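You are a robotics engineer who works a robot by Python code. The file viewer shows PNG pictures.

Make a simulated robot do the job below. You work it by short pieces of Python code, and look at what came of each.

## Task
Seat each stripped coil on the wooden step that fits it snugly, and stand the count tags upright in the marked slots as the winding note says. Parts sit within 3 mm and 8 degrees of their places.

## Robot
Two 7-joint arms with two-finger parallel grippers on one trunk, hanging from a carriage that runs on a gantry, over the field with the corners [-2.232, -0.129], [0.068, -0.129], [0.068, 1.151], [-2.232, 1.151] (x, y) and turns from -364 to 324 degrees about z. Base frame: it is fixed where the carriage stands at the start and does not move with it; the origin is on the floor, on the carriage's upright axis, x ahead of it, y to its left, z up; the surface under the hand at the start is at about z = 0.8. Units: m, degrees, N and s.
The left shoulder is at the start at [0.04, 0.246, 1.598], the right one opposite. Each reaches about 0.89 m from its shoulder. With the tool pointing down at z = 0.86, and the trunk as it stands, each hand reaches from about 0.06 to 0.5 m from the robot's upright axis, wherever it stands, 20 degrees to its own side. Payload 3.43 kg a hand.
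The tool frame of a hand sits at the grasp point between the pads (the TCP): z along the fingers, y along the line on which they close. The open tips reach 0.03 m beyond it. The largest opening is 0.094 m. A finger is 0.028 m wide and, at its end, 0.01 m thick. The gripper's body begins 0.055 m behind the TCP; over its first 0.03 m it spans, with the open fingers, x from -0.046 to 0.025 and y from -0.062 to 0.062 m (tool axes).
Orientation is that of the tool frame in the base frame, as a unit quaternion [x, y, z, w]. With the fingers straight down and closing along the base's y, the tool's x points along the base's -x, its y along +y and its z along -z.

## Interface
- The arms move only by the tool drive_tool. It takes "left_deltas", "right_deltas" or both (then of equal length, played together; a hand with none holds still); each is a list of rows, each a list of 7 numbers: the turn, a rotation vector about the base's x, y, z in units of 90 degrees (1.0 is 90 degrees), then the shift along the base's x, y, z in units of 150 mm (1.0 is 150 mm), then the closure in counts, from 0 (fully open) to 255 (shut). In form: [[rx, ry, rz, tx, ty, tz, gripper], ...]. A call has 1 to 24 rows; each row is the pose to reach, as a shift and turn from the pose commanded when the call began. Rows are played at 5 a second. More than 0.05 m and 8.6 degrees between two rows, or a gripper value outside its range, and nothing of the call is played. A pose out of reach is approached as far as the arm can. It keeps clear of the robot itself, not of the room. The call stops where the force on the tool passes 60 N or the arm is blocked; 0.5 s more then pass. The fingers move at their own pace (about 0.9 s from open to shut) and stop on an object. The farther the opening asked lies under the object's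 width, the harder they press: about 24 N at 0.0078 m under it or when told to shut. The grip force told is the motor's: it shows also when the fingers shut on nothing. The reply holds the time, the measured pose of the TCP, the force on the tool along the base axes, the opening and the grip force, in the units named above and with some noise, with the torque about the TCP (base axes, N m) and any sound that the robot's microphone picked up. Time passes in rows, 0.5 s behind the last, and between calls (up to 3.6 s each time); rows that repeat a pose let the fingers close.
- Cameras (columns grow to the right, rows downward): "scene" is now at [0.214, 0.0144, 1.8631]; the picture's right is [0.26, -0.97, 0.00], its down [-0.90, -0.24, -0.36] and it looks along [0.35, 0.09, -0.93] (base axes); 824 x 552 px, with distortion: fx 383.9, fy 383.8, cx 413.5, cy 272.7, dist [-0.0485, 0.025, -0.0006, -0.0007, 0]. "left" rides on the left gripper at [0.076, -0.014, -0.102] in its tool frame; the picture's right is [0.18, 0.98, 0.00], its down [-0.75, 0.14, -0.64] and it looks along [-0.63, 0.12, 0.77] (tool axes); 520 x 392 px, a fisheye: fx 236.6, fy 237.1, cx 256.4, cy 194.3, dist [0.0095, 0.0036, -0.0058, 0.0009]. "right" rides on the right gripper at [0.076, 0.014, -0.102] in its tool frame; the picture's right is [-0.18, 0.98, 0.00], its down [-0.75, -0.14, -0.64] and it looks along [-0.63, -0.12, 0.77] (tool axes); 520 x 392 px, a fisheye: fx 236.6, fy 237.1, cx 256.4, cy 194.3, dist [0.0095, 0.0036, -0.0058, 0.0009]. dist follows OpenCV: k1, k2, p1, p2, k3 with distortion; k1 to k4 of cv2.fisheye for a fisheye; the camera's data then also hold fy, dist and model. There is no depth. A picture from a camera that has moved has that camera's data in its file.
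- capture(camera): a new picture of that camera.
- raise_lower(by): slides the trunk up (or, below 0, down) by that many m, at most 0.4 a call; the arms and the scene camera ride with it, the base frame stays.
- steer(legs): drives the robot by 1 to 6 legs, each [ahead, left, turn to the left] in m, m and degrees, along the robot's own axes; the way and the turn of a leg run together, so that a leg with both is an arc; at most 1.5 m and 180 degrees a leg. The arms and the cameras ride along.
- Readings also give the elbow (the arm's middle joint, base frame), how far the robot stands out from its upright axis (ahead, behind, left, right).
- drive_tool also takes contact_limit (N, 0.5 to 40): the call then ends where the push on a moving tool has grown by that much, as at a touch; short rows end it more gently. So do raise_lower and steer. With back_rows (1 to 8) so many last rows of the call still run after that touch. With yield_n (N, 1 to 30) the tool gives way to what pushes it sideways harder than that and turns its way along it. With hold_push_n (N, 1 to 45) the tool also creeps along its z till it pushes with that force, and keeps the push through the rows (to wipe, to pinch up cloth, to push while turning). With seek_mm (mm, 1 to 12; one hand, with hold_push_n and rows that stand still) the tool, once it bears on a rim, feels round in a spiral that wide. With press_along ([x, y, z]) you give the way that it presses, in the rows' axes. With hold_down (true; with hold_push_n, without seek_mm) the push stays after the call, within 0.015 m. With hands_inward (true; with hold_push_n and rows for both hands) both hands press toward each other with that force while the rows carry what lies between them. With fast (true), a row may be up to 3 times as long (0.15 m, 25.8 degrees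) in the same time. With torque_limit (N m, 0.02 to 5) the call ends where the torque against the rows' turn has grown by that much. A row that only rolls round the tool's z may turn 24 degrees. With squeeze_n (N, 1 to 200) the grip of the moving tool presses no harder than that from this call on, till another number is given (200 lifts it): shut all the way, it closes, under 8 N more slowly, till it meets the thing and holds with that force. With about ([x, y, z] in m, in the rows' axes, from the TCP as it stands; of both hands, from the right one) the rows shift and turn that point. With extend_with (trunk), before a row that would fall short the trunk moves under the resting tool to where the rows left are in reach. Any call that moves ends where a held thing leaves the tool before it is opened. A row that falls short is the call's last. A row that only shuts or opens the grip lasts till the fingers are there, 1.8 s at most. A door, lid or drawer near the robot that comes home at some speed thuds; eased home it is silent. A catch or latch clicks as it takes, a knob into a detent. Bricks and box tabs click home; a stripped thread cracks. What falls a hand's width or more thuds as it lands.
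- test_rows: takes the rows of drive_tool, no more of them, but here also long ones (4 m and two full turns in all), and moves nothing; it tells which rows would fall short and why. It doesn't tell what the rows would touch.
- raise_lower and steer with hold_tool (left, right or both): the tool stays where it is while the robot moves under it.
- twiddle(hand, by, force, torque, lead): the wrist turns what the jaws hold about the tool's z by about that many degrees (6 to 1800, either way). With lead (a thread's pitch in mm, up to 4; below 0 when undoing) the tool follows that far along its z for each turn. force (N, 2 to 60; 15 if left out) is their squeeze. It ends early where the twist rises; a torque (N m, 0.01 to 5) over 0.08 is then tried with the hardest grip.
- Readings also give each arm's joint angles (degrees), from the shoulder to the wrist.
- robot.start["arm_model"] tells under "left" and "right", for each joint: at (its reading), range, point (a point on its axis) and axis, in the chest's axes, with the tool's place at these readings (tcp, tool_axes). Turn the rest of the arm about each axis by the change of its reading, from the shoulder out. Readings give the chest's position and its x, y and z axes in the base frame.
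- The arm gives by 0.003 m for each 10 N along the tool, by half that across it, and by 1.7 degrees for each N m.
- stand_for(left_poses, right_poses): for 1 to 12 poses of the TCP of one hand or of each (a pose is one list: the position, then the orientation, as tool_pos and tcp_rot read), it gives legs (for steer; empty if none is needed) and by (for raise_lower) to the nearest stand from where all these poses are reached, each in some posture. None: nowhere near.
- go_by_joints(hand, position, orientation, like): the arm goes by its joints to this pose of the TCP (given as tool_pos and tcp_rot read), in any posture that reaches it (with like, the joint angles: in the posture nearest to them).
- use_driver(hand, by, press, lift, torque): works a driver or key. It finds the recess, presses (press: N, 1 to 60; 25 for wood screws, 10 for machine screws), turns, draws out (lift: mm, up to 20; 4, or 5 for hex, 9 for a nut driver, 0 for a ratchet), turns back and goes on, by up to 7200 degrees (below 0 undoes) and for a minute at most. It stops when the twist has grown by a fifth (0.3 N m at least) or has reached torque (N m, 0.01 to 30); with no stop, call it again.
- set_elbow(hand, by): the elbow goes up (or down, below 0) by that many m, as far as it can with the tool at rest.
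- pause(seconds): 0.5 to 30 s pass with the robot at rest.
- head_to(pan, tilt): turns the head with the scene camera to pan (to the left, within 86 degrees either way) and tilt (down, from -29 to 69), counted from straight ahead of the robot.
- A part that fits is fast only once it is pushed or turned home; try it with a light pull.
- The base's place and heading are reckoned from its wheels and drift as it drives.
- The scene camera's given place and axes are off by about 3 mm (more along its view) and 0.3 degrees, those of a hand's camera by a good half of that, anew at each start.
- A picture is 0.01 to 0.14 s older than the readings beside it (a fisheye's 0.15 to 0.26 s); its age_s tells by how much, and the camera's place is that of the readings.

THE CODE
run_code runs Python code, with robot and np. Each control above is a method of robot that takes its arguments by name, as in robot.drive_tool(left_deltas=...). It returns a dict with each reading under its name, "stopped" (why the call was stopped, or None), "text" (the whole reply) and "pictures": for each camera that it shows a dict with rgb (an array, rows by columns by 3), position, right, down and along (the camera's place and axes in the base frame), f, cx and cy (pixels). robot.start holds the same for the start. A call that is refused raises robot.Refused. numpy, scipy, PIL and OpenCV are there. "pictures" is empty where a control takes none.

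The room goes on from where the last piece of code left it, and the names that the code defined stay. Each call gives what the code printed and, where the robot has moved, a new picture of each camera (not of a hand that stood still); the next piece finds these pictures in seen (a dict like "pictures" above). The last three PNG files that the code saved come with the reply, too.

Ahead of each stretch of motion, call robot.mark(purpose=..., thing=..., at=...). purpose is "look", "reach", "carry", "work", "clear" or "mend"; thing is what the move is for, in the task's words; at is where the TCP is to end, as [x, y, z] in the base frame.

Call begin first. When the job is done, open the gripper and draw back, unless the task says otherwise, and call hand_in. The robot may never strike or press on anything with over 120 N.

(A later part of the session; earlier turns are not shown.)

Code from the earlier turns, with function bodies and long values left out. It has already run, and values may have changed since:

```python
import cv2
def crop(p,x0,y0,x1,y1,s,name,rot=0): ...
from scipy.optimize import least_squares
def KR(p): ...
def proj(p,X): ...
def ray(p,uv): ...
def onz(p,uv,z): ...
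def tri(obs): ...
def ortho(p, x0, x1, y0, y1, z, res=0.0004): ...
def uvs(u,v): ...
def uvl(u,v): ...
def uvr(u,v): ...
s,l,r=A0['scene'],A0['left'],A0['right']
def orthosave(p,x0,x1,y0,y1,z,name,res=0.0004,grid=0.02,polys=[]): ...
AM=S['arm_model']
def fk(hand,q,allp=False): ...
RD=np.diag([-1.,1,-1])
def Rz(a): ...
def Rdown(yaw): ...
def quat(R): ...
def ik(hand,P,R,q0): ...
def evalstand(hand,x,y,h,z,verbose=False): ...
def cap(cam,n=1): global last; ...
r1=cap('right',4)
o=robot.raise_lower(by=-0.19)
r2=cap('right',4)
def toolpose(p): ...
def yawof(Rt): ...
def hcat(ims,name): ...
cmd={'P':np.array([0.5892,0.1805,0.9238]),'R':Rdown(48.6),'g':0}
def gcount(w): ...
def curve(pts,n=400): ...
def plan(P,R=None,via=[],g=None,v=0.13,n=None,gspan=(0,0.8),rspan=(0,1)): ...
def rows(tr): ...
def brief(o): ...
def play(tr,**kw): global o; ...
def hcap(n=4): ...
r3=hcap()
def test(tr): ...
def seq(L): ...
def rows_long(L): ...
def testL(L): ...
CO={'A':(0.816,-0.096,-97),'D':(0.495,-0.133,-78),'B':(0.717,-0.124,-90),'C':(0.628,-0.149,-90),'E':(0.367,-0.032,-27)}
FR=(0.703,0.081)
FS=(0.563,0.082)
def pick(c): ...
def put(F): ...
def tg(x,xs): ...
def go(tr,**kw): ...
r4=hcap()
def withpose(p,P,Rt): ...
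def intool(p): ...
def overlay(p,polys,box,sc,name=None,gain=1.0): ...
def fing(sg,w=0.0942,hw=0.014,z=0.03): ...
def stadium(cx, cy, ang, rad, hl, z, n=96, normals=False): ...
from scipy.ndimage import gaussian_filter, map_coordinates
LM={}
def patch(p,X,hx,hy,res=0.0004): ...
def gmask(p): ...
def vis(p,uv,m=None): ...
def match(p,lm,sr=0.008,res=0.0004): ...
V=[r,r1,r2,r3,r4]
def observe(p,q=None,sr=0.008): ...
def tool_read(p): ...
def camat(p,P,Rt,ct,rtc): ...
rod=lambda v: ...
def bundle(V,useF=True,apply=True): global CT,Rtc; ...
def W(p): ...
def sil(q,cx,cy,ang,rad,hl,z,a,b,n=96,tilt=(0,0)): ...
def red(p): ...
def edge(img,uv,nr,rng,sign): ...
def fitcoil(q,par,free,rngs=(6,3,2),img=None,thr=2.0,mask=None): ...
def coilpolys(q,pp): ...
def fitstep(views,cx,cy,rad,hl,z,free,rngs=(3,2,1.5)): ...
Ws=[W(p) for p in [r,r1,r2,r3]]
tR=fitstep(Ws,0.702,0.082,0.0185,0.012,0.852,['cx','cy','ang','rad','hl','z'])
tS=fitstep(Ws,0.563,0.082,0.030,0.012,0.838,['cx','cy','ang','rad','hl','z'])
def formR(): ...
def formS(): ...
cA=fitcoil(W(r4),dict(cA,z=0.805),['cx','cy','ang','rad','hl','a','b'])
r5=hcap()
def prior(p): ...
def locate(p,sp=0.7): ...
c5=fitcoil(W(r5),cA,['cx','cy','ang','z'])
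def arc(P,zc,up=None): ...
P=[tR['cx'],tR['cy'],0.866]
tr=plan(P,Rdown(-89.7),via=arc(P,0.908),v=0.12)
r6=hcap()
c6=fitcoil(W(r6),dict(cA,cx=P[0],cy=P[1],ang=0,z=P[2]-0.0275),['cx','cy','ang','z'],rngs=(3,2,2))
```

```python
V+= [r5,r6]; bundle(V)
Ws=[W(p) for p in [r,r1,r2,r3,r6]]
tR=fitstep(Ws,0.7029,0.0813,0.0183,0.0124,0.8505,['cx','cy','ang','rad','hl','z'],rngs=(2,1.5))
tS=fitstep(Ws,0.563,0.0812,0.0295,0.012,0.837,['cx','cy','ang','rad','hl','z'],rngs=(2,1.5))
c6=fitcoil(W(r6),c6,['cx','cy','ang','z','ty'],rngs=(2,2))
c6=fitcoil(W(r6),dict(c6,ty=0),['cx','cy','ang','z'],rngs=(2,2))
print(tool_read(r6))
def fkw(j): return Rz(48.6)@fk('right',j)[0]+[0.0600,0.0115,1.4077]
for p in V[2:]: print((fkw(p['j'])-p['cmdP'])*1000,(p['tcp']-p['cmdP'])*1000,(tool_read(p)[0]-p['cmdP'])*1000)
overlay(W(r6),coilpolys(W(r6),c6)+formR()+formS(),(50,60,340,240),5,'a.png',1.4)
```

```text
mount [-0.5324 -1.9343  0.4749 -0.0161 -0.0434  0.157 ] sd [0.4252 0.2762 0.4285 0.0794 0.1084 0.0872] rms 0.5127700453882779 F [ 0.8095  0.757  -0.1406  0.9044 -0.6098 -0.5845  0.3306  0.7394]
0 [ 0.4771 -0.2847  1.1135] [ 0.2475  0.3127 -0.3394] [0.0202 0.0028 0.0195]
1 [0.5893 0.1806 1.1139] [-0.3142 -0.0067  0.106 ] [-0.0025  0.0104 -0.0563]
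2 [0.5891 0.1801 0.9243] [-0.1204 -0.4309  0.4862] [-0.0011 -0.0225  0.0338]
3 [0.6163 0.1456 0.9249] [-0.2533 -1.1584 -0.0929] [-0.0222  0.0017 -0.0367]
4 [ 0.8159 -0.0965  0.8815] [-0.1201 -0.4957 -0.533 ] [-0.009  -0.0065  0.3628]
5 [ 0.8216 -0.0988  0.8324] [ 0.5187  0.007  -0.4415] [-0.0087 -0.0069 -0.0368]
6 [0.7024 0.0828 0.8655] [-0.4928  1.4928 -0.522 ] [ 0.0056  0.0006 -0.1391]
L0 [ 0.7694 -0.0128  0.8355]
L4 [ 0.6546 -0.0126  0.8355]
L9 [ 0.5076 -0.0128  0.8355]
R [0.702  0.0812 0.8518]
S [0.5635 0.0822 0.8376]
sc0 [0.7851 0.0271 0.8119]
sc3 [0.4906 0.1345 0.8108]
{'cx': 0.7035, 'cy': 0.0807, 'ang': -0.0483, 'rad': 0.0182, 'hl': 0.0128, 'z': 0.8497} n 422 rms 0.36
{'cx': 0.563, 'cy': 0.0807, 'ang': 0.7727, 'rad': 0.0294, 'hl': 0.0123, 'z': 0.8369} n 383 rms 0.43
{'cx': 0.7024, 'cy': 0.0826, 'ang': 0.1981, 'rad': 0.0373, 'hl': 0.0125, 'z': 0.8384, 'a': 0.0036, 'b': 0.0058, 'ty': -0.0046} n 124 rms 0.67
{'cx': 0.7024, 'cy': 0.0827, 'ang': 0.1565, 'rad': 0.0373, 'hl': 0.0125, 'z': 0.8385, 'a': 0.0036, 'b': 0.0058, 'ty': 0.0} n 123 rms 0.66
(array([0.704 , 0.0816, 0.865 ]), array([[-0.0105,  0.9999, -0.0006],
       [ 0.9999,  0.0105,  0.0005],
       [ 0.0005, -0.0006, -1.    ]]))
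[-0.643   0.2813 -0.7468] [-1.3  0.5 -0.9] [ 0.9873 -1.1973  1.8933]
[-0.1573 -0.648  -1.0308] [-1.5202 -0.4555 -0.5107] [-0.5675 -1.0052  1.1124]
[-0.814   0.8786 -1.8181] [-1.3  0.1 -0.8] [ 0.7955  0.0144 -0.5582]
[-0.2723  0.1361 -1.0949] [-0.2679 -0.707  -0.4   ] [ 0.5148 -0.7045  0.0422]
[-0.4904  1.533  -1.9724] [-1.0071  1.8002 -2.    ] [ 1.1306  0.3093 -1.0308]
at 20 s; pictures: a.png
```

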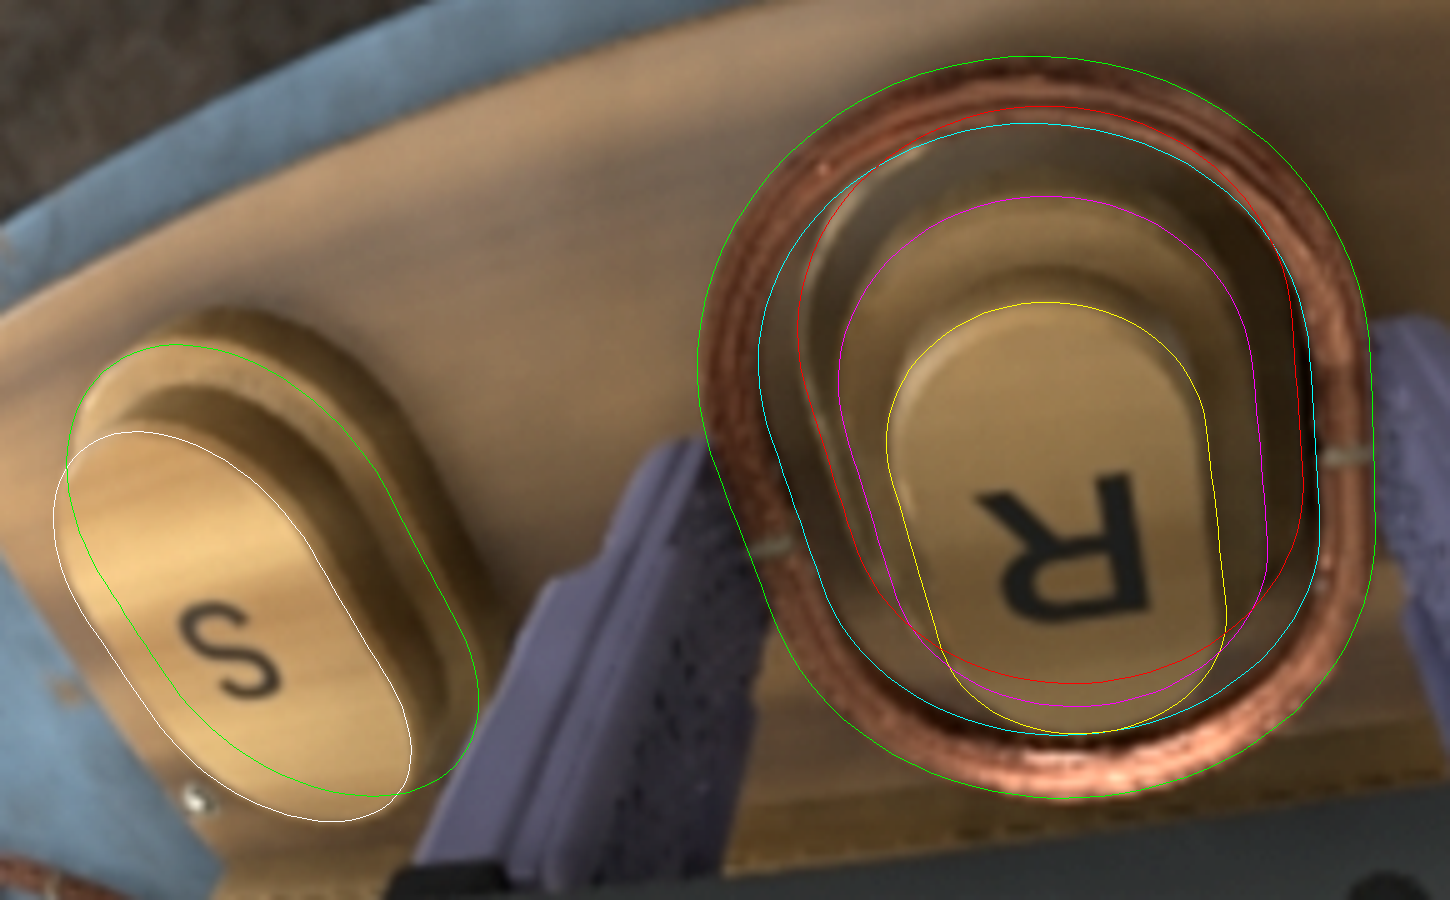

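```python
P=cmd['P']+[0.0006,-0.0014,0]; P[2]=0.8425
tr=plan(P,via=[[P[0],P[1],0.864],[P[0],P[1],0.860]],n=6)
go(tr,contact_limit=6)
r7=hcap(); locate(r7)
c7=fitcoil(W(r7),dict(c6,cx=0.7032,cy=0.081,z=r7['pose'][0][2]-0.027),['cx','cy','ang','z','ty'],rngs=(3,2,2))
overlay(W(r7),coilpolys(W(r7),c7)+formR(),(160,40,360,240),6,'a.png',1.3)
```

```text
t 22.2 stop stopped in row 6 (right hand): the force on the tool changed by as much as was asked; the commanded pose now lies on the row's line, as far along as the tool got pos [0.703, 0.0807, 0.8439] cmd [0.703  0.0807 0.8439] yaw -89.7 z [ 0.0014 -0.0014] F [-1.8, 0.7, 1.9] M [-0.07, -0.12, -0.04] w 0.0821 gf 12.5 j [14.9, 5.0, 21.6, 70.5, 12.9, -86.0, 103.1] chest 1.4072
  >> right joints allow a turn about the tool's z of: [200.0, -360.0]
  >> stopped in row 6 (right hand): the force on the tool changed by as much as was asked; the commanded pose now lies on the row's line, as far along as the tool got
loc ['S', 'sc1'] [0.7038 0.0812 0.8436] vs cmd mm [ 0.799   0.4715 -0.313 ] yaw -89.43 z [-0.0006 -0.0005] rms 0.67
{'cx': 0.704, 'cy': 0.081, 'ang': 0.6229, 'rad': 0.0373, 'hl': 0.0125, 'z': 0.816, 'a': 0.0036, 'b': 0.0058, 'ty': -0.0139} n 95 rms 0.70
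at 22 s; pictures: scene, right, a.png
```

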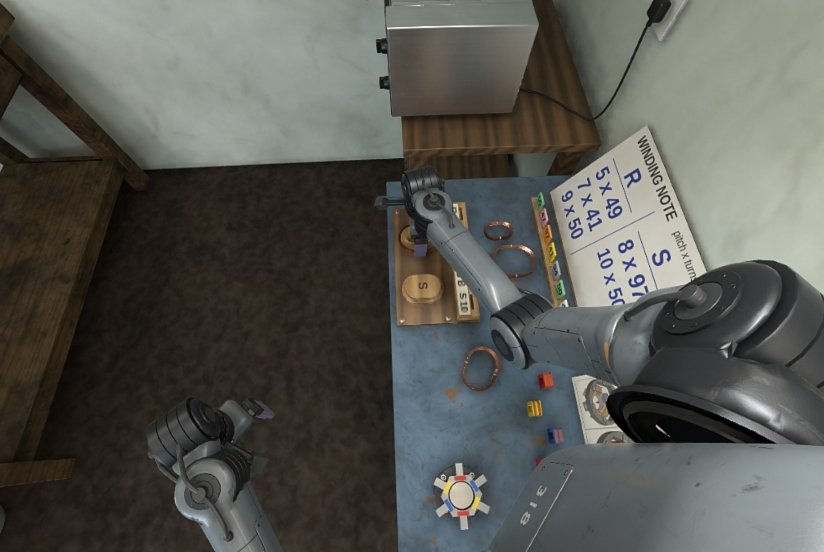

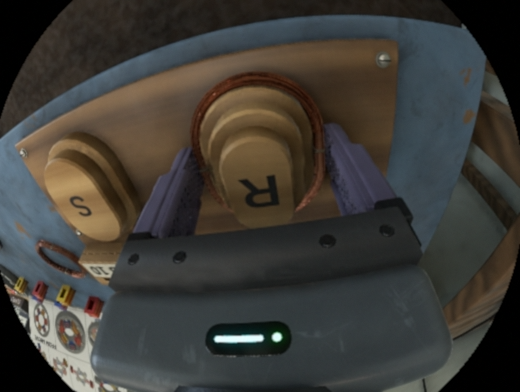

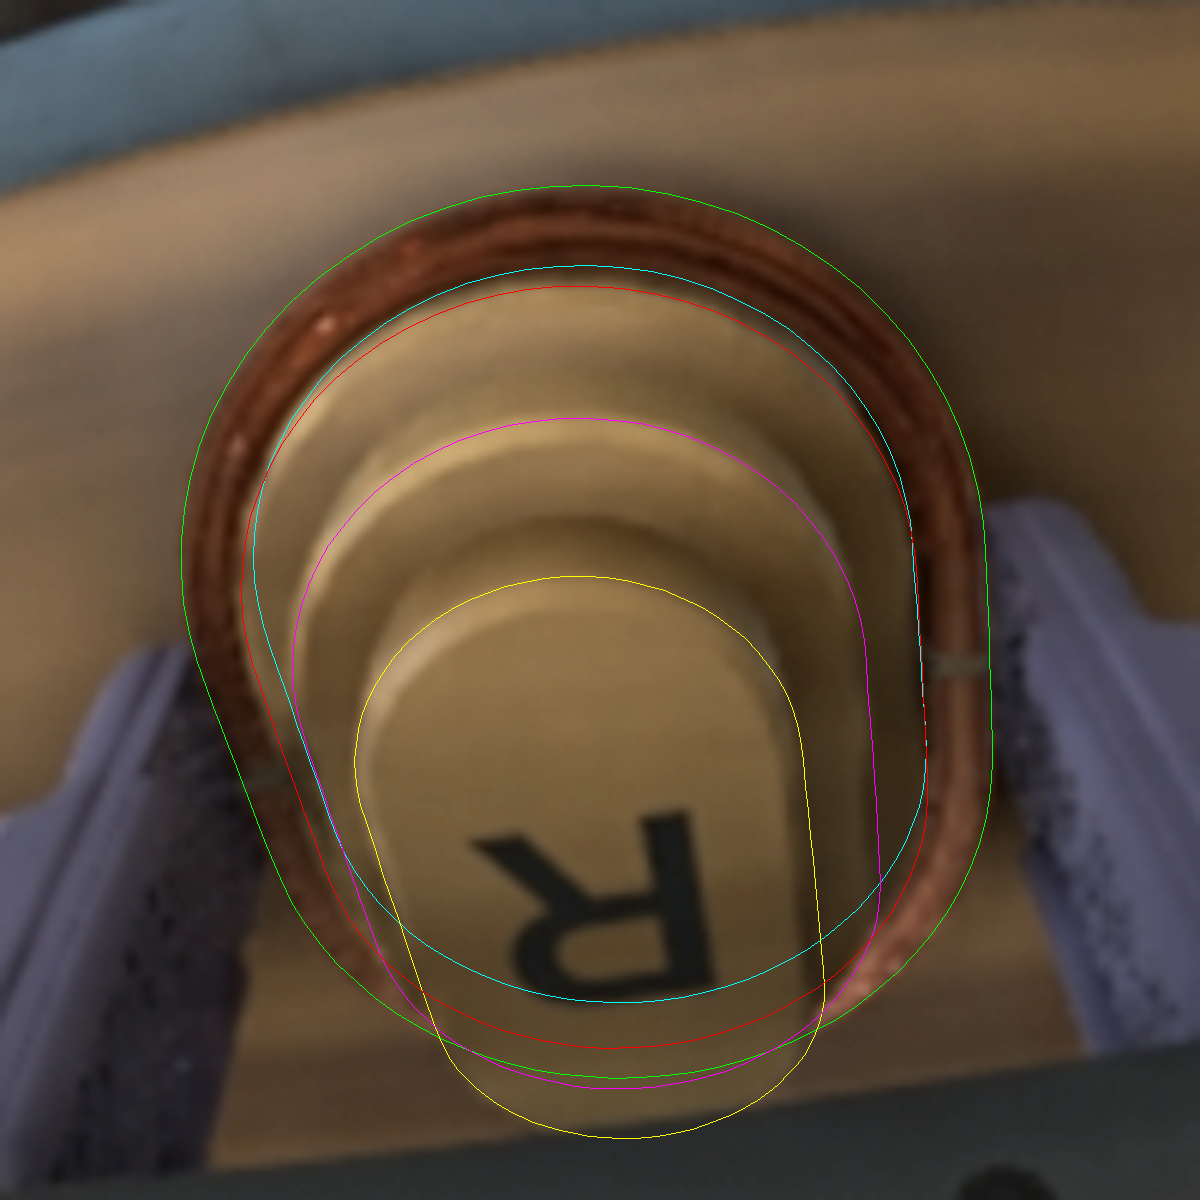

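```python
CO.update(D=(0.4996,-0.1375,-77.7),B=(0.7213,-0.1276,-89),C=(0.633,-0.153,-90),E=(0.370,-0.036,-27))
print(testL(put(FR)[2:]+pick('D')+put(FR)+pick('B')+put(FR)+pick('C')+put(FS)+pick('E')+put(FS)[:2]))
print(testL(put(FR)[2:]+pick('C')+put(FS)+pick('E')+put(FS)+pick('D')+put(FR)+pick('B')+put(FR)[:2]))
print(testL(put(FR)[2:]+pick('C')+put(FS)+pick('D')+put(FR)+pick('E')+put(FS)+pick('B')+put(FR)[:2]))
# scene camera: coils from the unobstructed views
mS=np.ones((392,520),np.uint8)
_vis=vis
def vis(p,uv,m=None):
    if p['model']!='fisheye': return np.ones(uv.shape[:-1],bool)
    return _vis(p,uv,m)
for k,(x,y,a,rd) in dict(A=(0.815,-0.093,-7,0.0373),B=(0.716,-0.122,0,0.0223),C=(0.627,-0.147,0,0.041),D=(0.494,-0.131,12,0.0298),E=(0.366,-0.03,63,0.0335)).items():
    print(k); fitcoil(s,dict(cA,cx=x,cy=y,ang=a,rad=rd),['cx','cy','ang','rad'],rngs=(2,1.5),mask=mS)
```

```text
right hand would fall short: row 20, 21, 22, 23 (row 20: joint 2, 3 at its end (1 is at the shoulder); short by 0.124 m and 35.0 degrees; another posture of the arm reaches the last pose; with extend_with the robot looks for a place from which the rows are in reach)
right hand would fall short: row 14, 15 (row 14: the arm would meet the robot's body; short by 0.029 m and 2.0 degrees; another posture of the arm reaches the last pose; with extend_with the robot looks for a place from which the rows are in reach)
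right hand would fall short: row 14, 15, 16, 17 (row 14: joint 2, 3 at its end (1 is at the shoulder); short by 0.087 m and 16.0 degrees; another posture of the arm reaches the last pose; with extend_with the robot looks for a place from which the rows are in reach)
A
{'cx': 0.815, 'cy': -0.0921, 'ang': -7.4038, 'rad': 0.0375, 'hl': 0.0125, 'z': 0.805, 'a': 0.0036, 'b': 0.0058} n 188 rms 0.32
B
{'cx': 0.7162, 'cy': -0.1211, 'ang': 0.2178, 'rad': 0.0218, 'hl': 0.0125, 'z': 0.805, 'a': 0.0036, 'b': 0.0058} n 191 rms 0.37
C
{'cx': 0.6273, 'cy': -0.1463, 'ang': -1.1303, 'rad': 0.0411, 'hl': 0.0125, 'z': 0.805, 'a': 0.0036, 'b': 0.0058} n 191 rms 0.36
D
{'cx': 0.4944, 'cy': -0.13, 'ang': 12.8212, 'rad': 0.03, 'hl': 0.0125, 'z': 0.805, 'a': 0.0036, 'b': 0.0058} n 192 rms 0.26
E
{'cx': 0.3656, 'cy': -0.0287, 'ang': 63.5836, 'rad': 0.0341, 'hl': 0.0125, 'z': 0.805, 'a': 0.0036, 'b': 0.0058} n 192 rms 0.24
at 22 s; pictures: scene
```

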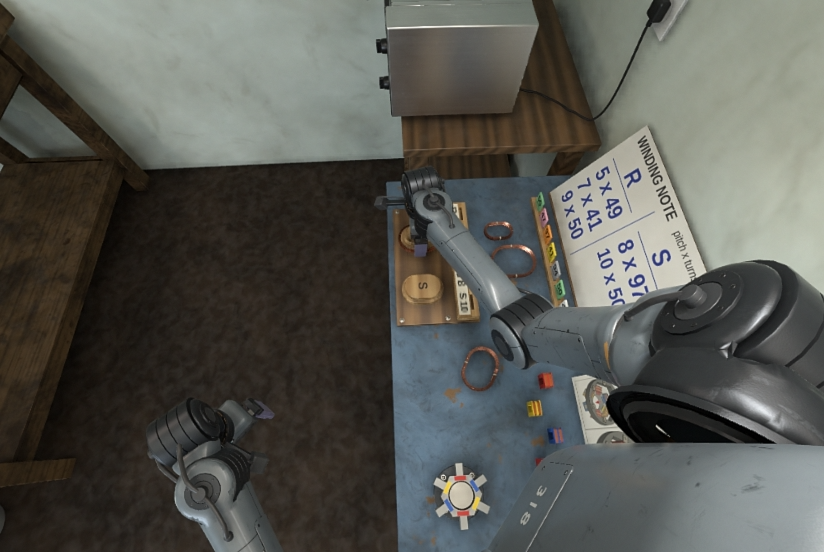

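```python
def release(thing,w):
    robot.mark(purpose="clear",thing=thing,at=[float(v) for v in cmd['P']])
    return play([(cmd['P'].copy(),cmd['R'],gcount(w))])
P=[0.4998,-0.137,0.868]
tr=plan(P,Rdown(-77.5),via=arc(P,0.903),v=0.13); t=test(tr); print(t)
if 'every row' in t:
    release("stripped coil for step R9",0.0942)
    r8=hcap()
    tr=plan(P,Rdown(-77.5),via=arc(P,0.903),v=0.13,g=gcount(0.084),gspan=(0.4,0.8))
    print(np.array([t[0] for t in tr]))
    robot.mark(purpose="reach",thing="stripped coil for step R7",at=[P[0],P[1],0.833])
    go(tr); r9=hcap(); locate(r9)
    cD=fitcoil(W(r9),dict(cA,cx=P[0],cy=P[1],ang=12.5,rad=0.0298),['cx','cy','ang','rad'])
    overlay(W(r9),coilpolys(W(r9),cD),(0,0,520,392),2.5,'a.png',1.3)
```

```text
every row is in reach
t 23.0 stop None pos [0.7029, 0.0808, 0.8439] cmd [0.703  0.0807 0.8439] yaw -89.7 z [ 0.0014 -0.0014] F [0.3, -0.5, 0.8] M [-0.03, 0.04, 0.02] w 0.0941 gf 0.1 j [14.9, 5.0, 21.6, 70.4, 12.9, -86.0, 103.1] chest 1.4073
  >> right_mean force: [-0.26, 0.24, 0.33]
  >> right joints allow a turn about the tool's z of: [200.0, -360.0]
[[ 0.703   0.0807  0.8487]
 [ 0.703   0.0807  0.8624]
 [ 0.7029  0.0806  0.8835]
 [ 0.6922  0.0691  0.9033]
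 [ 0.6705  0.0459  0.906 ]
 [ 0.6465  0.0201  0.9067]
 [ 0.621  -0.0071  0.9069]
 [ 0.5951 -0.0349  0.907 ]
 [ 0.5696 -0.0622  0.9069]
 [ 0.5456 -0.088   0.9067]
 [ 0.5238 -0.1113  0.9061]
 [ 0.5054 -0.131   0.9035]
 [ 0.4998 -0.137   0.8865]
 [ 0.4998 -0.137   0.8728]
 [ 0.4998 -0.137   0.868 ]]
t 27.5 stop None pos [0.4993, -0.1388, 0.8685] cmd [ 0.4998 -0.137   0.868 ] yaw -77.8 z [-0.0006  0.0056] F [-0.3, 0.5, -0.6] M [-0.01, -0.02, -0.04] w 0.0831 gf 0.1 j [-20.2, -12.6, 32.7, 114.4, 57.3, -91.2, 34.4] chest 1.4068
  >> right joints allow a turn about the tool's z of: [150.0, 0.0]
loc [] [ 0.5    -0.1381  0.8689] vs cmd mm [ 0.2096 -1.0871  0.8557] yaw -77.75 z [0.0008 0.0018] rms 0.00
{'cx': 0.5004, 'cy': -0.1382, 'ang': 12.321, 'rad': 0.03, 'hl': 0.0125, 'z': 0.805, 'a': 0.0036, 'b': 0.0058} n 192 rms 0.42
at 28 s; pictures: scene, right, a.png
```

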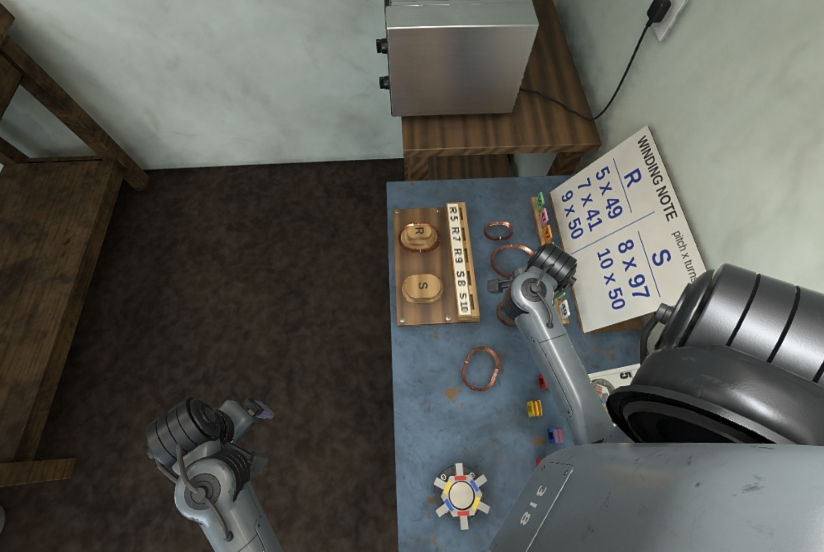

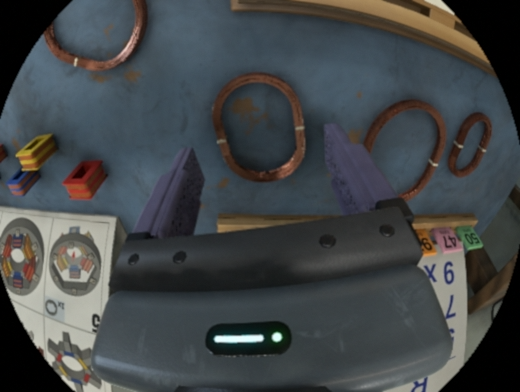

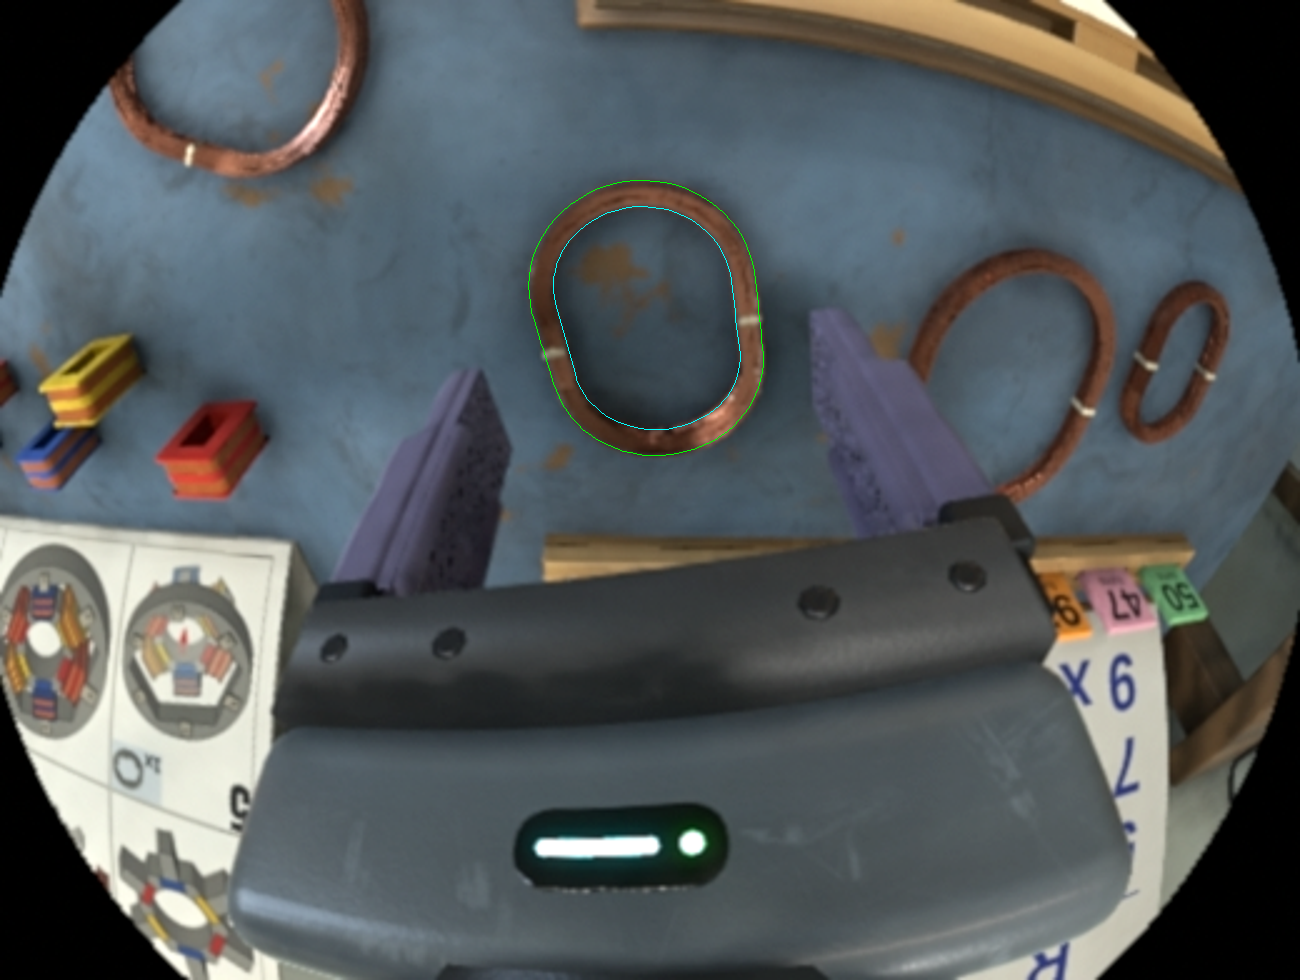

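```python
def grip_coil(c,p,thing,k=0.7):
    e=(p['pose'][0]-p['cmdP'])[:2]*k
    P=np.array([c['cx']-e[0],c['cy']-e[1],0.8326])
    robot.mark(purpose="reach",thing=thing,at=[float(v) for v in P])
    tr=plan(P,Rdown(c['ang']-90),via=[P+[0,0,0.025]],n=5); tr.append((tr[-1][0],tr[-1][1],255))
    go(tr,squeeze_n=12); q=hcap(); locate(q)
    assert abs(o['right_width']-(2*c['rad']+0.0076))<0.003,o['right_width']
    return q,fitcoil(W(q),c,['cx','cy','ang','z'],rngs=(4,2,2))
def carry_coil(c,g,F,z,zend,thing):
    off=g['pose'][1].T@(np.array([c['cx'],c['cy'],c['z']])-g['pose'][0]); print('coil in tool',off)
    ow=Rdown(-90)@off
    P=[F[0]-ow[0],F[1]-ow[1]-0.0008,z]
    robot.mark(purpose="carry",thing=thing,at=[float(P[0]),float(P[1]),zend])
    go(plan(P,Rdown(-90),via=arc(P,0.908),v=0.12))
    q=hcap(); locate(q); X=q['pose'][0]+q['pose'][1]@off; print('pred coil',X)
    cc=fitcoil(W(q),dict(c,cx=X[0],cy=X[1],ang=0,z=X[2]),['cx','cy','ang','z'],rngs=(2,2))
    return q,cc,X
FR=(0.7031,0.0808); FS=(0.5631,0.0808)
r10,c10=grip_coil(cD,r9,"stripped coil for step R7")
r11,c11,X=carry_coil(c10,r10,FR,0.879,0.8565,"stripped coil for step R7")
overlay(W(r11),coilpolys(W(r11),c11)+formR(),(160,40,360,240),6,'a.png',1.3)
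```

```text
Traceback (most recent call last):
  File "code22", line 20, in <module>
    r10,c10=grip_coil(cD,r9,"stripped coil for step R7")
            ~~~~~~~~~^^^^^^^^^^^^^^^^^^^^^^^^^^^^^^^^^^^
  File "code22", line 7, in grip_coil
    go(tr,squeeze_n=12); q=hcap(); locate(q)
    ~~^^^^^^^^^^^^^^^^^
  File "code12", line 4, in go
    if 'every row is in reach' not in t: raise RuntimeError(t)
                                         ^^^^^^^^^^^^^^^^^^^^^
RuntimeError: right hand would fall short: row 3, 4, 5, 6 (row 3: the arm would meet the robot's body; short by 0.011 m and 0.0 degrees; another posture of the arm reaches the last pose; with extend_with the robot looks for a place from which the rows are in reach)
at 28 s; pictures: scene
```

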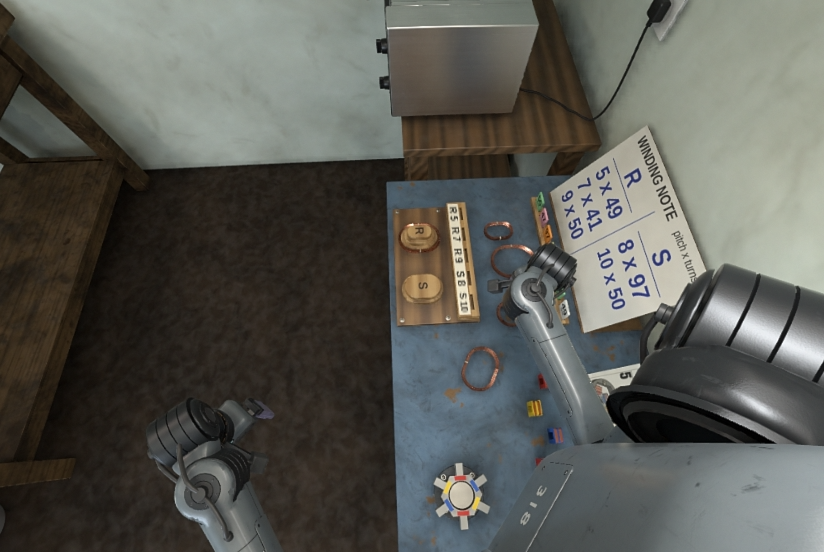

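```python
P=np.array([0.5003,-0.1375,0.8326])
for n in [1,2,3,8]:
    print(n,test(plan(P,Rdown(-77.7),n=n))[:110])
print(fk('right',o['right_joint angles'],True)[2])
def ik2(P,R,j5):
    rg=np.array(AM['right']['range'])
    def f(q):
        p,r_=fk('right',q); return np.r_[(p-P)*1000,cv2.Rodrigues(r_@R.T)[0].ravel()*300,0.5*(q[4]-j5)]
    M=R@RD.T; yw=np.degrees(np.arctan2(M[1,0],M[0,0])); yw=yw-360 if yw>60 else yw
    so=least_squares(f,np.array([0,0,30,90,j5,-90,-yw-30-j5],float),max_nfev=40); return so.x,np.linalg.norm(so.fun[:6])
poses2=[(0.5,-0.1375,0.8326,-78),(0.703,0.081,0.856,-90),(0.371,-0.036,0.8326,-27),(0.49,-0.246,0.865,-180),(0.49,-0.246,0.905,0),(0.79,-0.246,0.865,-180),(0.519,-0.029,0.92,0)]
for (x,y,h) in [(0.06,0.0115,48.6),(0.06,0.0115,30),(0.06,-0.05,35),(0.06,-0.1,48.6),(0.06,-0.1,40)]:
    print(x,y,h)
    for p in poses2:
        q,e=ik2(Rz(-h)@(np.array(p[:3])-[x,y,1.407]),Rdown(p[3]-h),25)
        el=fk('right',q,True)[2][3]
        print('   ',p,q.round(0),round(e,1),el.round(3),(Rz(h)@el+[x,y,1.407]).round(2))
```

```text
1 right hand would fall short: row 1 (row 1: the arm would meet the robot's body; short by 0.035 m and 0.0 degre
2 right hand would fall short: row 2 (row 2: the arm would meet the robot's body; short by 0.017 m and 0.0 degre
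3 right hand would fall short: row 2, 3 (row 2: the arm would meet the robot's body; short by 0.008 m and 0.0 de
8 right hand would fall short: row 5, 6, 7, 8 (row 5: the arm would meet the robot's body; short by 0.007 m and 
[[ 0.04   -0.1732  0.    ]
 [ 0.04   -0.2462  0.    ]
 [ 0.0058 -0.224  -0.093 ]
 [-0.0508 -0.1888 -0.3229]
 [ 0.1818 -0.3507 -0.3505]
 [ 0.1789 -0.4288 -0.3489]
 [ 0.1791 -0.4288 -0.4039]]
0.06 0.0115 48.6
    (0.5, -0.1375, 0.8326, -78) [-16. -21.  45. 110.  25. -84.  53.] 0.0 [-0.029 -0.146 -0.318] [ 0.15 -0.11  1.09]
    (0.703, 0.081, 0.856, -90) [ 15.   5.  20.  72.  25. -88.  93.] 0.0 [ 0.158 -0.284 -0.317] [ 0.38 -0.06  1.09]
    (0.371, -0.036, 0.8326, -27) [-41. -12.   5. 119.  25. -75.  40.] 0.0 [-0.156 -0.176 -0.269] [ 0.09 -0.22  1.14]
    (0.49, -0.246, 0.865, -180) [ -8. -22.  69. 114.  25. -91. 133.] 0.0 [ 0.004 -0.148 -0.324] [ 0.17 -0.08  1.08]
    (0.49, -0.246, 0.905, 0) [-12. -21.  65. 120.  25. -97. -43.] 0.0 [-0.018 -0.153 -0.322] [ 0.16 -0.1   1.08]
    (0.79, -0.246, 0.865, -180) [ 17.  22.  58.  57.  25. -84. 143.] 0.0 [ 0.142 -0.4   -0.286] [ 0.45 -0.15  1.12]
    (0.519, -0.029, 0.92, 0) [ -22.   -2.   17.  121.   25. -100.    8.] 0.0 [-0.059 -0.243 -0.326] [ 0.2  -0.19  1.08]
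0.06 0.0115 30
    (0.5, -0.1375, 0.8326, -78) [-16.  -6.  15. 104.  25. -87.  67.] 0.0 [-0.022 -0.219 -0.334] [ 0.15 -0.19  1.07]
    (0.703, 0.081, 0.856, -90) [ 33.  -3.   3.  48.  25. -79.  94.] 0.0 [ 0.249 -0.229 -0.268] [ 0.39 -0.06  1.14]
    (0.371, -0.036, 0.8326, -27) [-29.   6. -16. 112.  25. -83.  49.] 0.0 [-0.096 -0.27  -0.311] [ 0.11 -0.27  1.1 ]
    (0.49, -0.246, 0.865, -180) [-16. -10.  34. 110.  25. -92. 149.] 0.0 [-0.026 -0.205 -0.331] [ 0.14 -0.18  1.08]
    (0.49, -0.246, 0.905, 0) [-18.  -7.  32. 117.  25. -98. -27.] 0.0 [-0.038 -0.22  -0.33 ] [ 0.14 -0.2   1.08]
    (0.79, -0.246, 0.865, -180) [ 35.  18.  33.  39.  25. -76. 149.] 0.0 [ 0.245 -0.368 -0.243] [ 0.46 -0.18  1.16]
    (0.519, -0.029, 0.92, 0) [  -8.    6.   -6.  110.   25. -102.   13.] 0.0 [ 0.023 -0.279 -0.338] [ 0.22 -0.22  1.07]
0.06 -0.05 35
    (0.5, -0.1375, 0.8326, -78) [-17.  -5.  10. 104.  25. -86.  77.] 0.0 [-0.028 -0.224 -0.333] [ 0.17 -0.25  1.07]
    (0.703, 0.081, 0.856, -90) [ 36.  -3.   4.  43.  25. -77.  99.] 0.0 [ 0.262 -0.228 -0.257] [ 0.41 -0.09  1.15]
    (0.371, -0.036, 0.8326, -27) [-24.   8. -23. 110.  25. -84.  61.] 0.0 [-0.07 -0.28 -0.32] [ 0.16 -0.32  1.09]
    (0.49, -0.246, 0.865, -180) [-20. -11.  29. 113.  25. -91. 159.] 0.0 [-0.047 -0.196 -0.325] [ 0.13 -0.24  1.08]
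    (0.49, -0.246, 0.905, 0) [-22.  -8.  27. 120.  25. -97. -17.] 0.0 [-0.06  -0.214 -0.324] [ 0.13 -0.26  1.08]
    (0.79, -0.246, 0.865, -180) [ 30.  16.  33.  48.  25. -81. 154.] 0.0 [ 0.222 -0.355 -0.266] [ 0.45 -0.21  1.14]
    (0.519, -0.029, 0.92, 0) [  -6.    6.   -9.  108.   25. -102.   21.] 0.0 [ 0.035 -0.279 -0.339] [ 0.25 -0.26  1.07]
0.06 -0.1 48.6
    (0.5, -0.1375, 0.8326, -78) [-21. -10.  19. 108.  25. -85.  80.] 0.0 [-0.051 -0.197 -0.324] [ 0.17 -0.27  1.08]
    (0.703, 0.081, 0.856, -90) [ 28.   2.  12.  55.  25. -82. 103.] 0.0 [ 0.226 -0.267 -0.284] [ 0.41 -0.11  1.12]
    (0.371, -0.036, 0.8326, -27) [-27.   6. -17. 111.  25. -83.  69.] 0.0 [-0.087 -0.272 -0.315] [ 0.21 -0.34  1.09]
    (0.49, -0.246, 0.865, -180) [-21. -20.  40. 117.  25. -88. 159.] 0.0 [-0.054 -0.149 -0.312] [ 0.14 -0.24  1.09]
    (0.49, -0.246, 0.905, 0) [-25. -17.  37. 124.  25. -95. -17.] 0.0 [-0.074 -0.164 -0.31 ] [ 0.13 -0.26  1.1 ]
    (0.79, -0.246, 0.865, -180) [ 18.  17.  45.  62.  25. -86. 156.] 0.0 [ 0.16  -0.364 -0.296] [ 0.44 -0.22  1.11]
    (0.519, -0.029, 0.92, 0) [ -12.    5.   -0.  113.   25. -102.   26.] 0.0 [ 0.003 -0.277 -0.337] [ 0.27 -0.28  1.07]
0.06 -0.1 40
    (0.5, -0.1375, 0.8326, -78) [-17.  -4.   8. 104.  25. -86.  84.] 0.0 [-0.03  -0.227 -0.332] [ 0.18 -0.29  1.07]
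    (0.703, 0.081, 0.856, -90) [ 38.  -3.   6.  39.  25. -76. 102.] 0.0 [ 0.273 -0.234 -0.247] [ 0.42 -0.1   1.16]
    (0.371, -0.036, 0.8326, -27) [-20.   8. -25. 107.  25. -85.  68.] 0.0 [-0.049 -0.278 -0.327] [ 0.2  -0.34  1.08]
    (0.49, -0.246, 0.865, -180) [-22. -11.  26. 115.  25. -90. 167.] 0.0 [-0.061 -0.192 -0.32 ] [ 0.14 -0.29  1.09]
    (0.49, -0.246, 0.905, 0) [-25.  -8.  23. 121.  25. -96.  -9.] 0.0 [-0.074 -0.211 -0.319] [ 0.14 -0.31  1.09]
    (0.79, -0.246, 0.865, -180) [ 26.  15.  34.  54.  25. -83. 159.] 0.0 [ 0.204 -0.35  -0.28 ] [ 0.44 -0.24  1.13]
    (0.519, -0.029, 0.92, 0) [  -4.    6.  -10.  107.   25. -102.   26.] 0.0 [ 0.045 -0.277 -0.339] [ 0.27 -0.28  1.07]
at 28 s; pictures: scene
```

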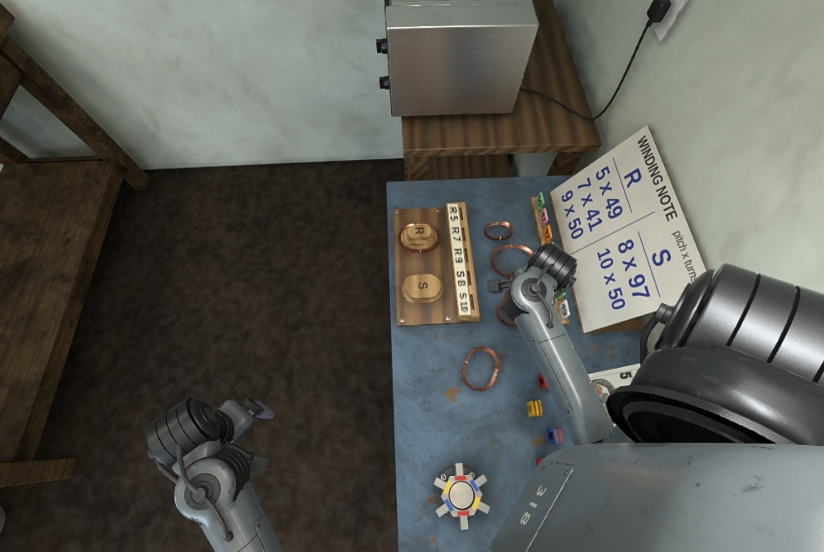

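```python
robot.mark(purpose="reach",thing="stripped coil for step R7",at=[0.5,-0.1375,0.833])
o=robot.steer(legs=[[0,0,-19]],hold_tool="right"); brief(o); print(o['robot x, y, heading'],o['left_tool_pos'],o['right_elbow'])
cmd['P']=np.array(o['right_tool_pos']); 
r9b=hcap(); locate(r9b)
cD2=fitcoil(W(r9b),cD,['cx','cy','ang','z'])
print(test(plan([0.5003,-0.1375,0.8326],Rdown(-77.7),n=5)))
```

```text
t 30.9 stop None pos [0.4992, -0.1383, 0.868] cmd [ 0.4998 -0.137   0.868 ] yaw -77.5 z [-0.0003  0.0028] F [0.9, 0.0, 0.2] M [0.0, 0.0, 0.01] w 0.0831 gf 0.1 j [-14.8, 2.1, 4.5, 106.9, 54.3, -93.8, 49.3] chest 1.4068
[0.0558, 0.0106, 29.8] [0.3799, 0.3454, 0.9284] [0.1764, -0.2245, 1.0715]
loc [] [ 0.4998 -0.1383  0.8683] vs cmd mm [ 0.6068 -0.0423  0.309 ] yaw -77.46 z [0.0009 0.001 ] rms 0.00
{'cx': 0.4998, 'cy': -0.1384, 'ang': 12.4923, 'rad': 0.03, 'hl': 0.0125, 'z': 0.8049, 'a': 0.0036, 'b': 0.0058} n 192 rms 0.43
every row is in reach
at 31 s; pictures: scene, left
```

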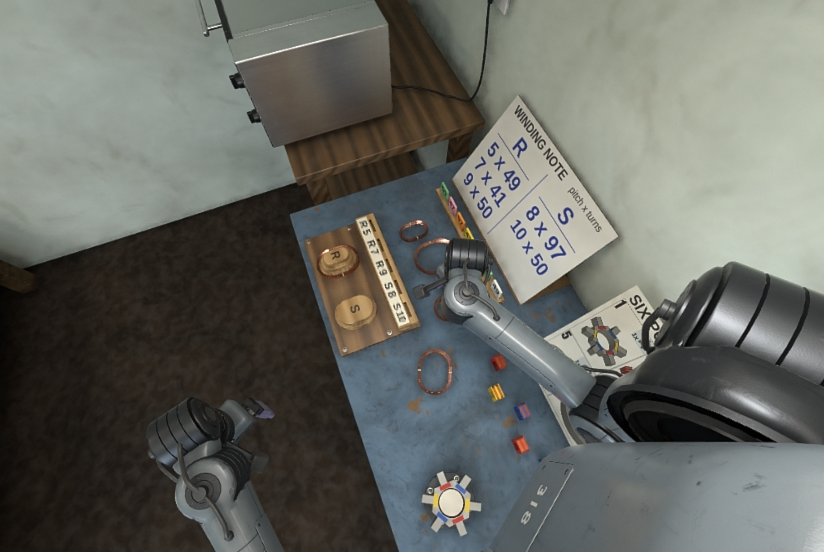

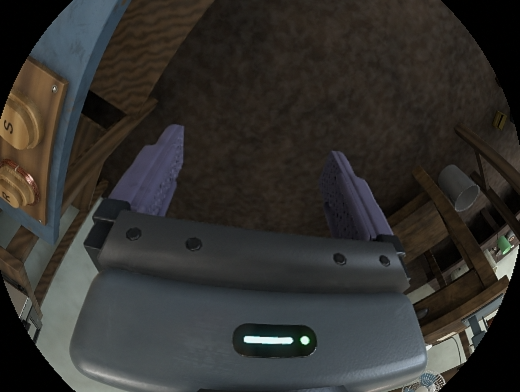

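```python
cmd['P']=np.array([0.4997,-0.1377,0.8682]); r9b['cmdP']=cmd['P'].copy()
r10,c10=grip_coil(cD2,r9b,"stripped coil for step R7")
r11,c11,X=carry_coil(c10,r10,FR,0.879,0.8565,"stripped coil for step R7")
overlay(W(r11),coilpolys(W(r11),c11)+formR(),(160,40,360,240),6,'a.png',1.3)
```

```text
t 33.3 stop None pos [0.5002, -0.1385, 0.8334] cmd [ 0.4997 -0.138   0.8326] yaw -77.5 z [-0.0003  0.0028] F [0.2, 0.5, 0.6] M [0.01, -0.04, 0.0] w 0.0672 gf 10.4 j [-12.2, -5.7, 11.6, 100.8, 51.1, -86.0, 43.8] chest 1.4068
  >> right joints allow a turn about the tool's z of: [90.0, -360.0]
loc [] [ 0.5003 -0.138   0.8336] vs cmd mm [0.6116 0.0279 0.9681] yaw -77.58 z [0.0021 0.0013] rms 0.00
{'cx': 0.5003, 'cy': -0.138, 'ang': 12.5282, 'rad': 0.03, 'hl': 0.0125, 'z': 0.8051, 'a': 0.0036, 'b': 0.0058} n 170 rms 0.44
coil in tool [-0.     -0.0001  0.0285]
t 37.1 stop None pos [0.7019, 0.0807, 0.8785] cmd [0.7032 0.08   0.879 ] yaw -89.8 z [0.0014 0.0042] F [-0.6, -0.2, -0.7] M [-0.02, -0.02, 0.03] w 0.0669 gf 11.9 j [34.8, -5.4, 3.9, 48.1, 41.6, -80.2, 78.3] chest 1.4068
  >> right joints allow a turn about the tool's z of: [200.0, -360.0]
loc ['R', 'S', 'sc1'] [0.704  0.0806 0.8786] vs cmd mm [ 0.8206  0.5453 -0.3565] yaw -89.86 z [-0.0012  0.0053] rms 0.39
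pred coil [0.7039 0.0807 0.8501]
{'cx': 0.7038, 'cy': 0.0808, 'ang': -0.037, 'rad': 0.03, 'hl': 0.0125, 'z': 0.8508, 'a': 0.0036, 'b': 0.0058} n 103 rms 0.62
at 37 s; pictures: scene, right, a.png
```

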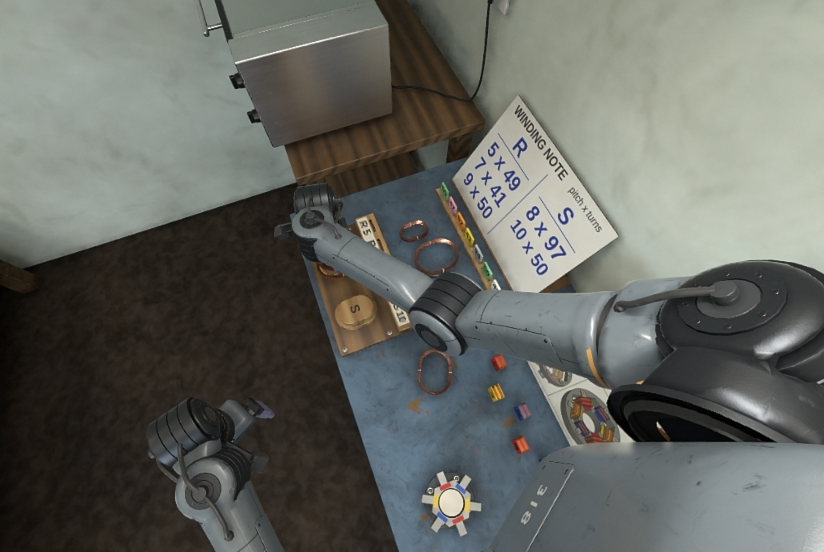

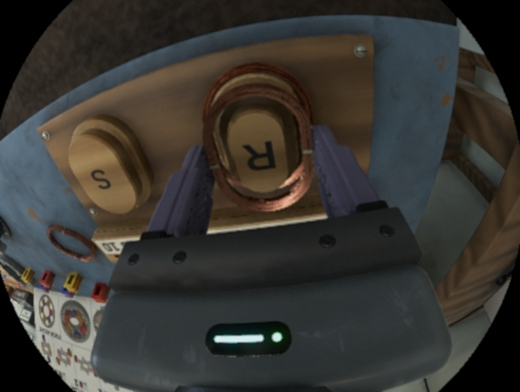

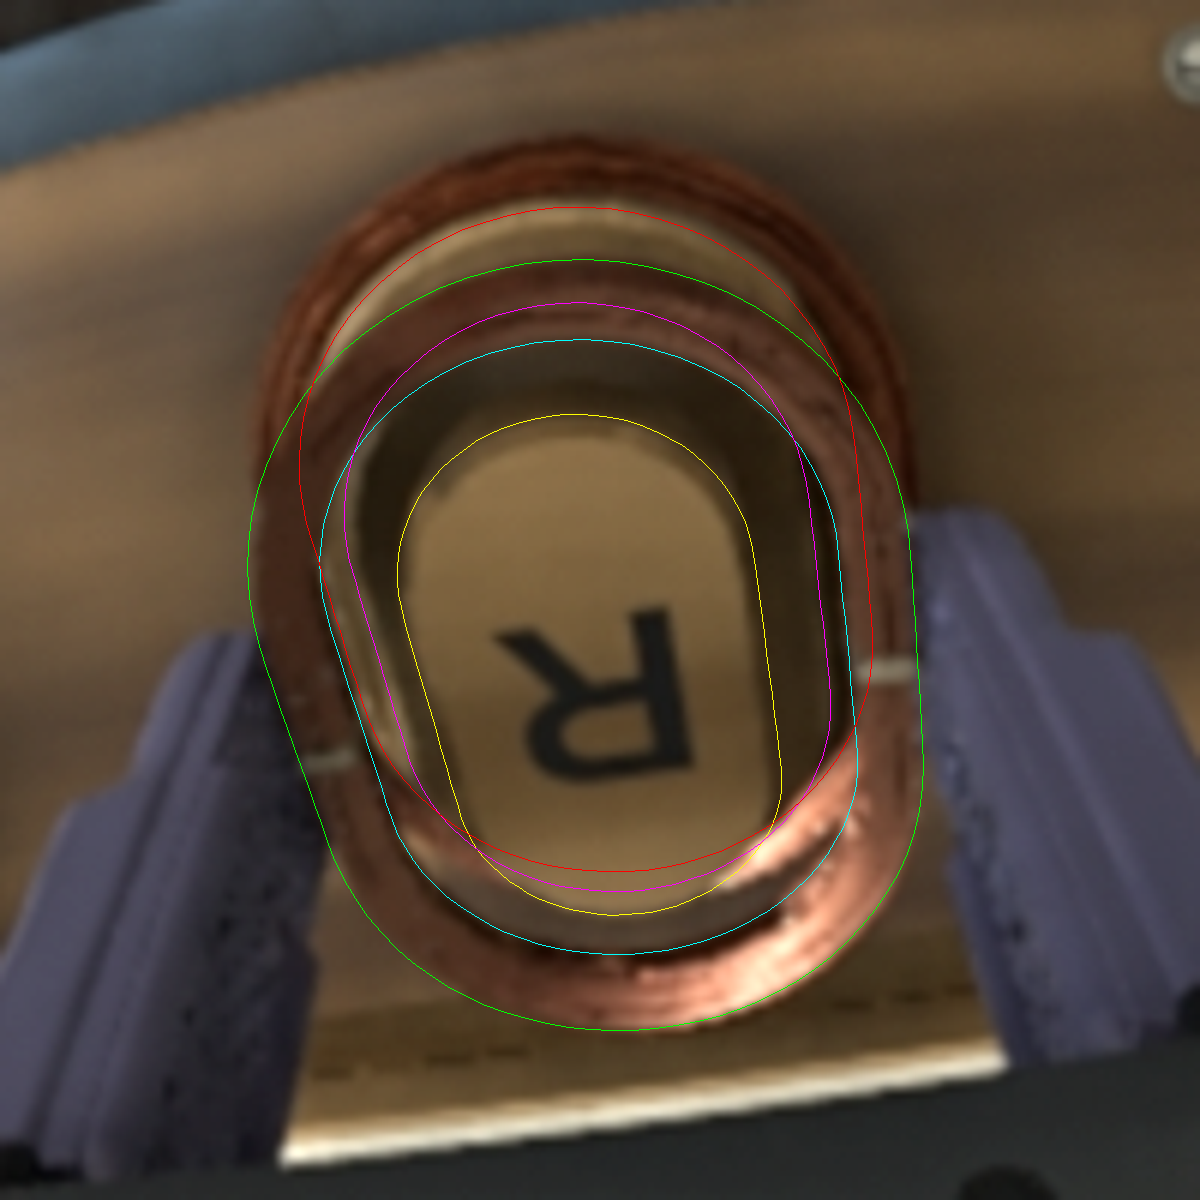

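```python
def seat(c,F,zend,form,lim=6):
    P=cmd['P']+[F[0]-c['cx'],F[1]-c['cy'],0]; z0=P[2]; P[2]=zend
    go(plan(P,via=[[P[0],P[1],z0-0.002],[P[0],P[1],z0-0.006]],n=6),contact_limit=lim)
    if o['stopped']: cmd['P'][:2]=P[:2]
    q=hcap(); locate(q)
    cc=fitcoil(W(q),dict(c,cx=F[0],cy=F[1],z=q['pose'][0][2]-0.028),['cx','cy','ang','z','ty'],rngs=(3,2,2))
    overlay(W(q),coilpolys(W(q),cc)+form,(160,40,360,240),6,'a.png',1.3); return q,cc
r12,c12=seat(c11,(0.7030,0.0808),0.8566,formR())
```

```text
t 39.2 stop stopped in row 6 (right hand): the force on the tool changed by as much as was asked; the commanded pose now lies on the row's line, as far along as the tool got pos [0.7025, 0.0807, 0.8599] cmd [0.7025 0.0807 0.8599] yaw -90.0 z [0.     0.0028] F [-0.8, 0.2, 0.5] M [-0.03, -0.03, -0.01] w 0.0669 gf 11.9 j [35.8, -6.1, 7.0, 43.6, 38.7, -75.8, 79.7] chest 1.4068
  >> right joints allow a turn about the tool's z of: [200.0, -360.0]
  >> stopped in row 6 (right hand): the force on the tool changed by as much as was asked; the commanded pose now lies on the row's line, as far along as the tool got
loc ['R', 'S', 'sc1'] [0.703  0.0814 0.8583] vs cmd mm [ 0.6593  1.3419 -1.6281] yaw -89.81 z [-0.0008  0.0041] rms 0.80
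{'cx': 0.7033, 'cy': 0.0818, 'ang': 2.0794, 'rad': 0.03, 'hl': 0.0125, 'z': 0.8302, 'a': 0.0036, 'b': 0.0058, 'ty': -0.0193} n 86 rms 0.78
at 39 s; pictures: scene, right, a.png
```

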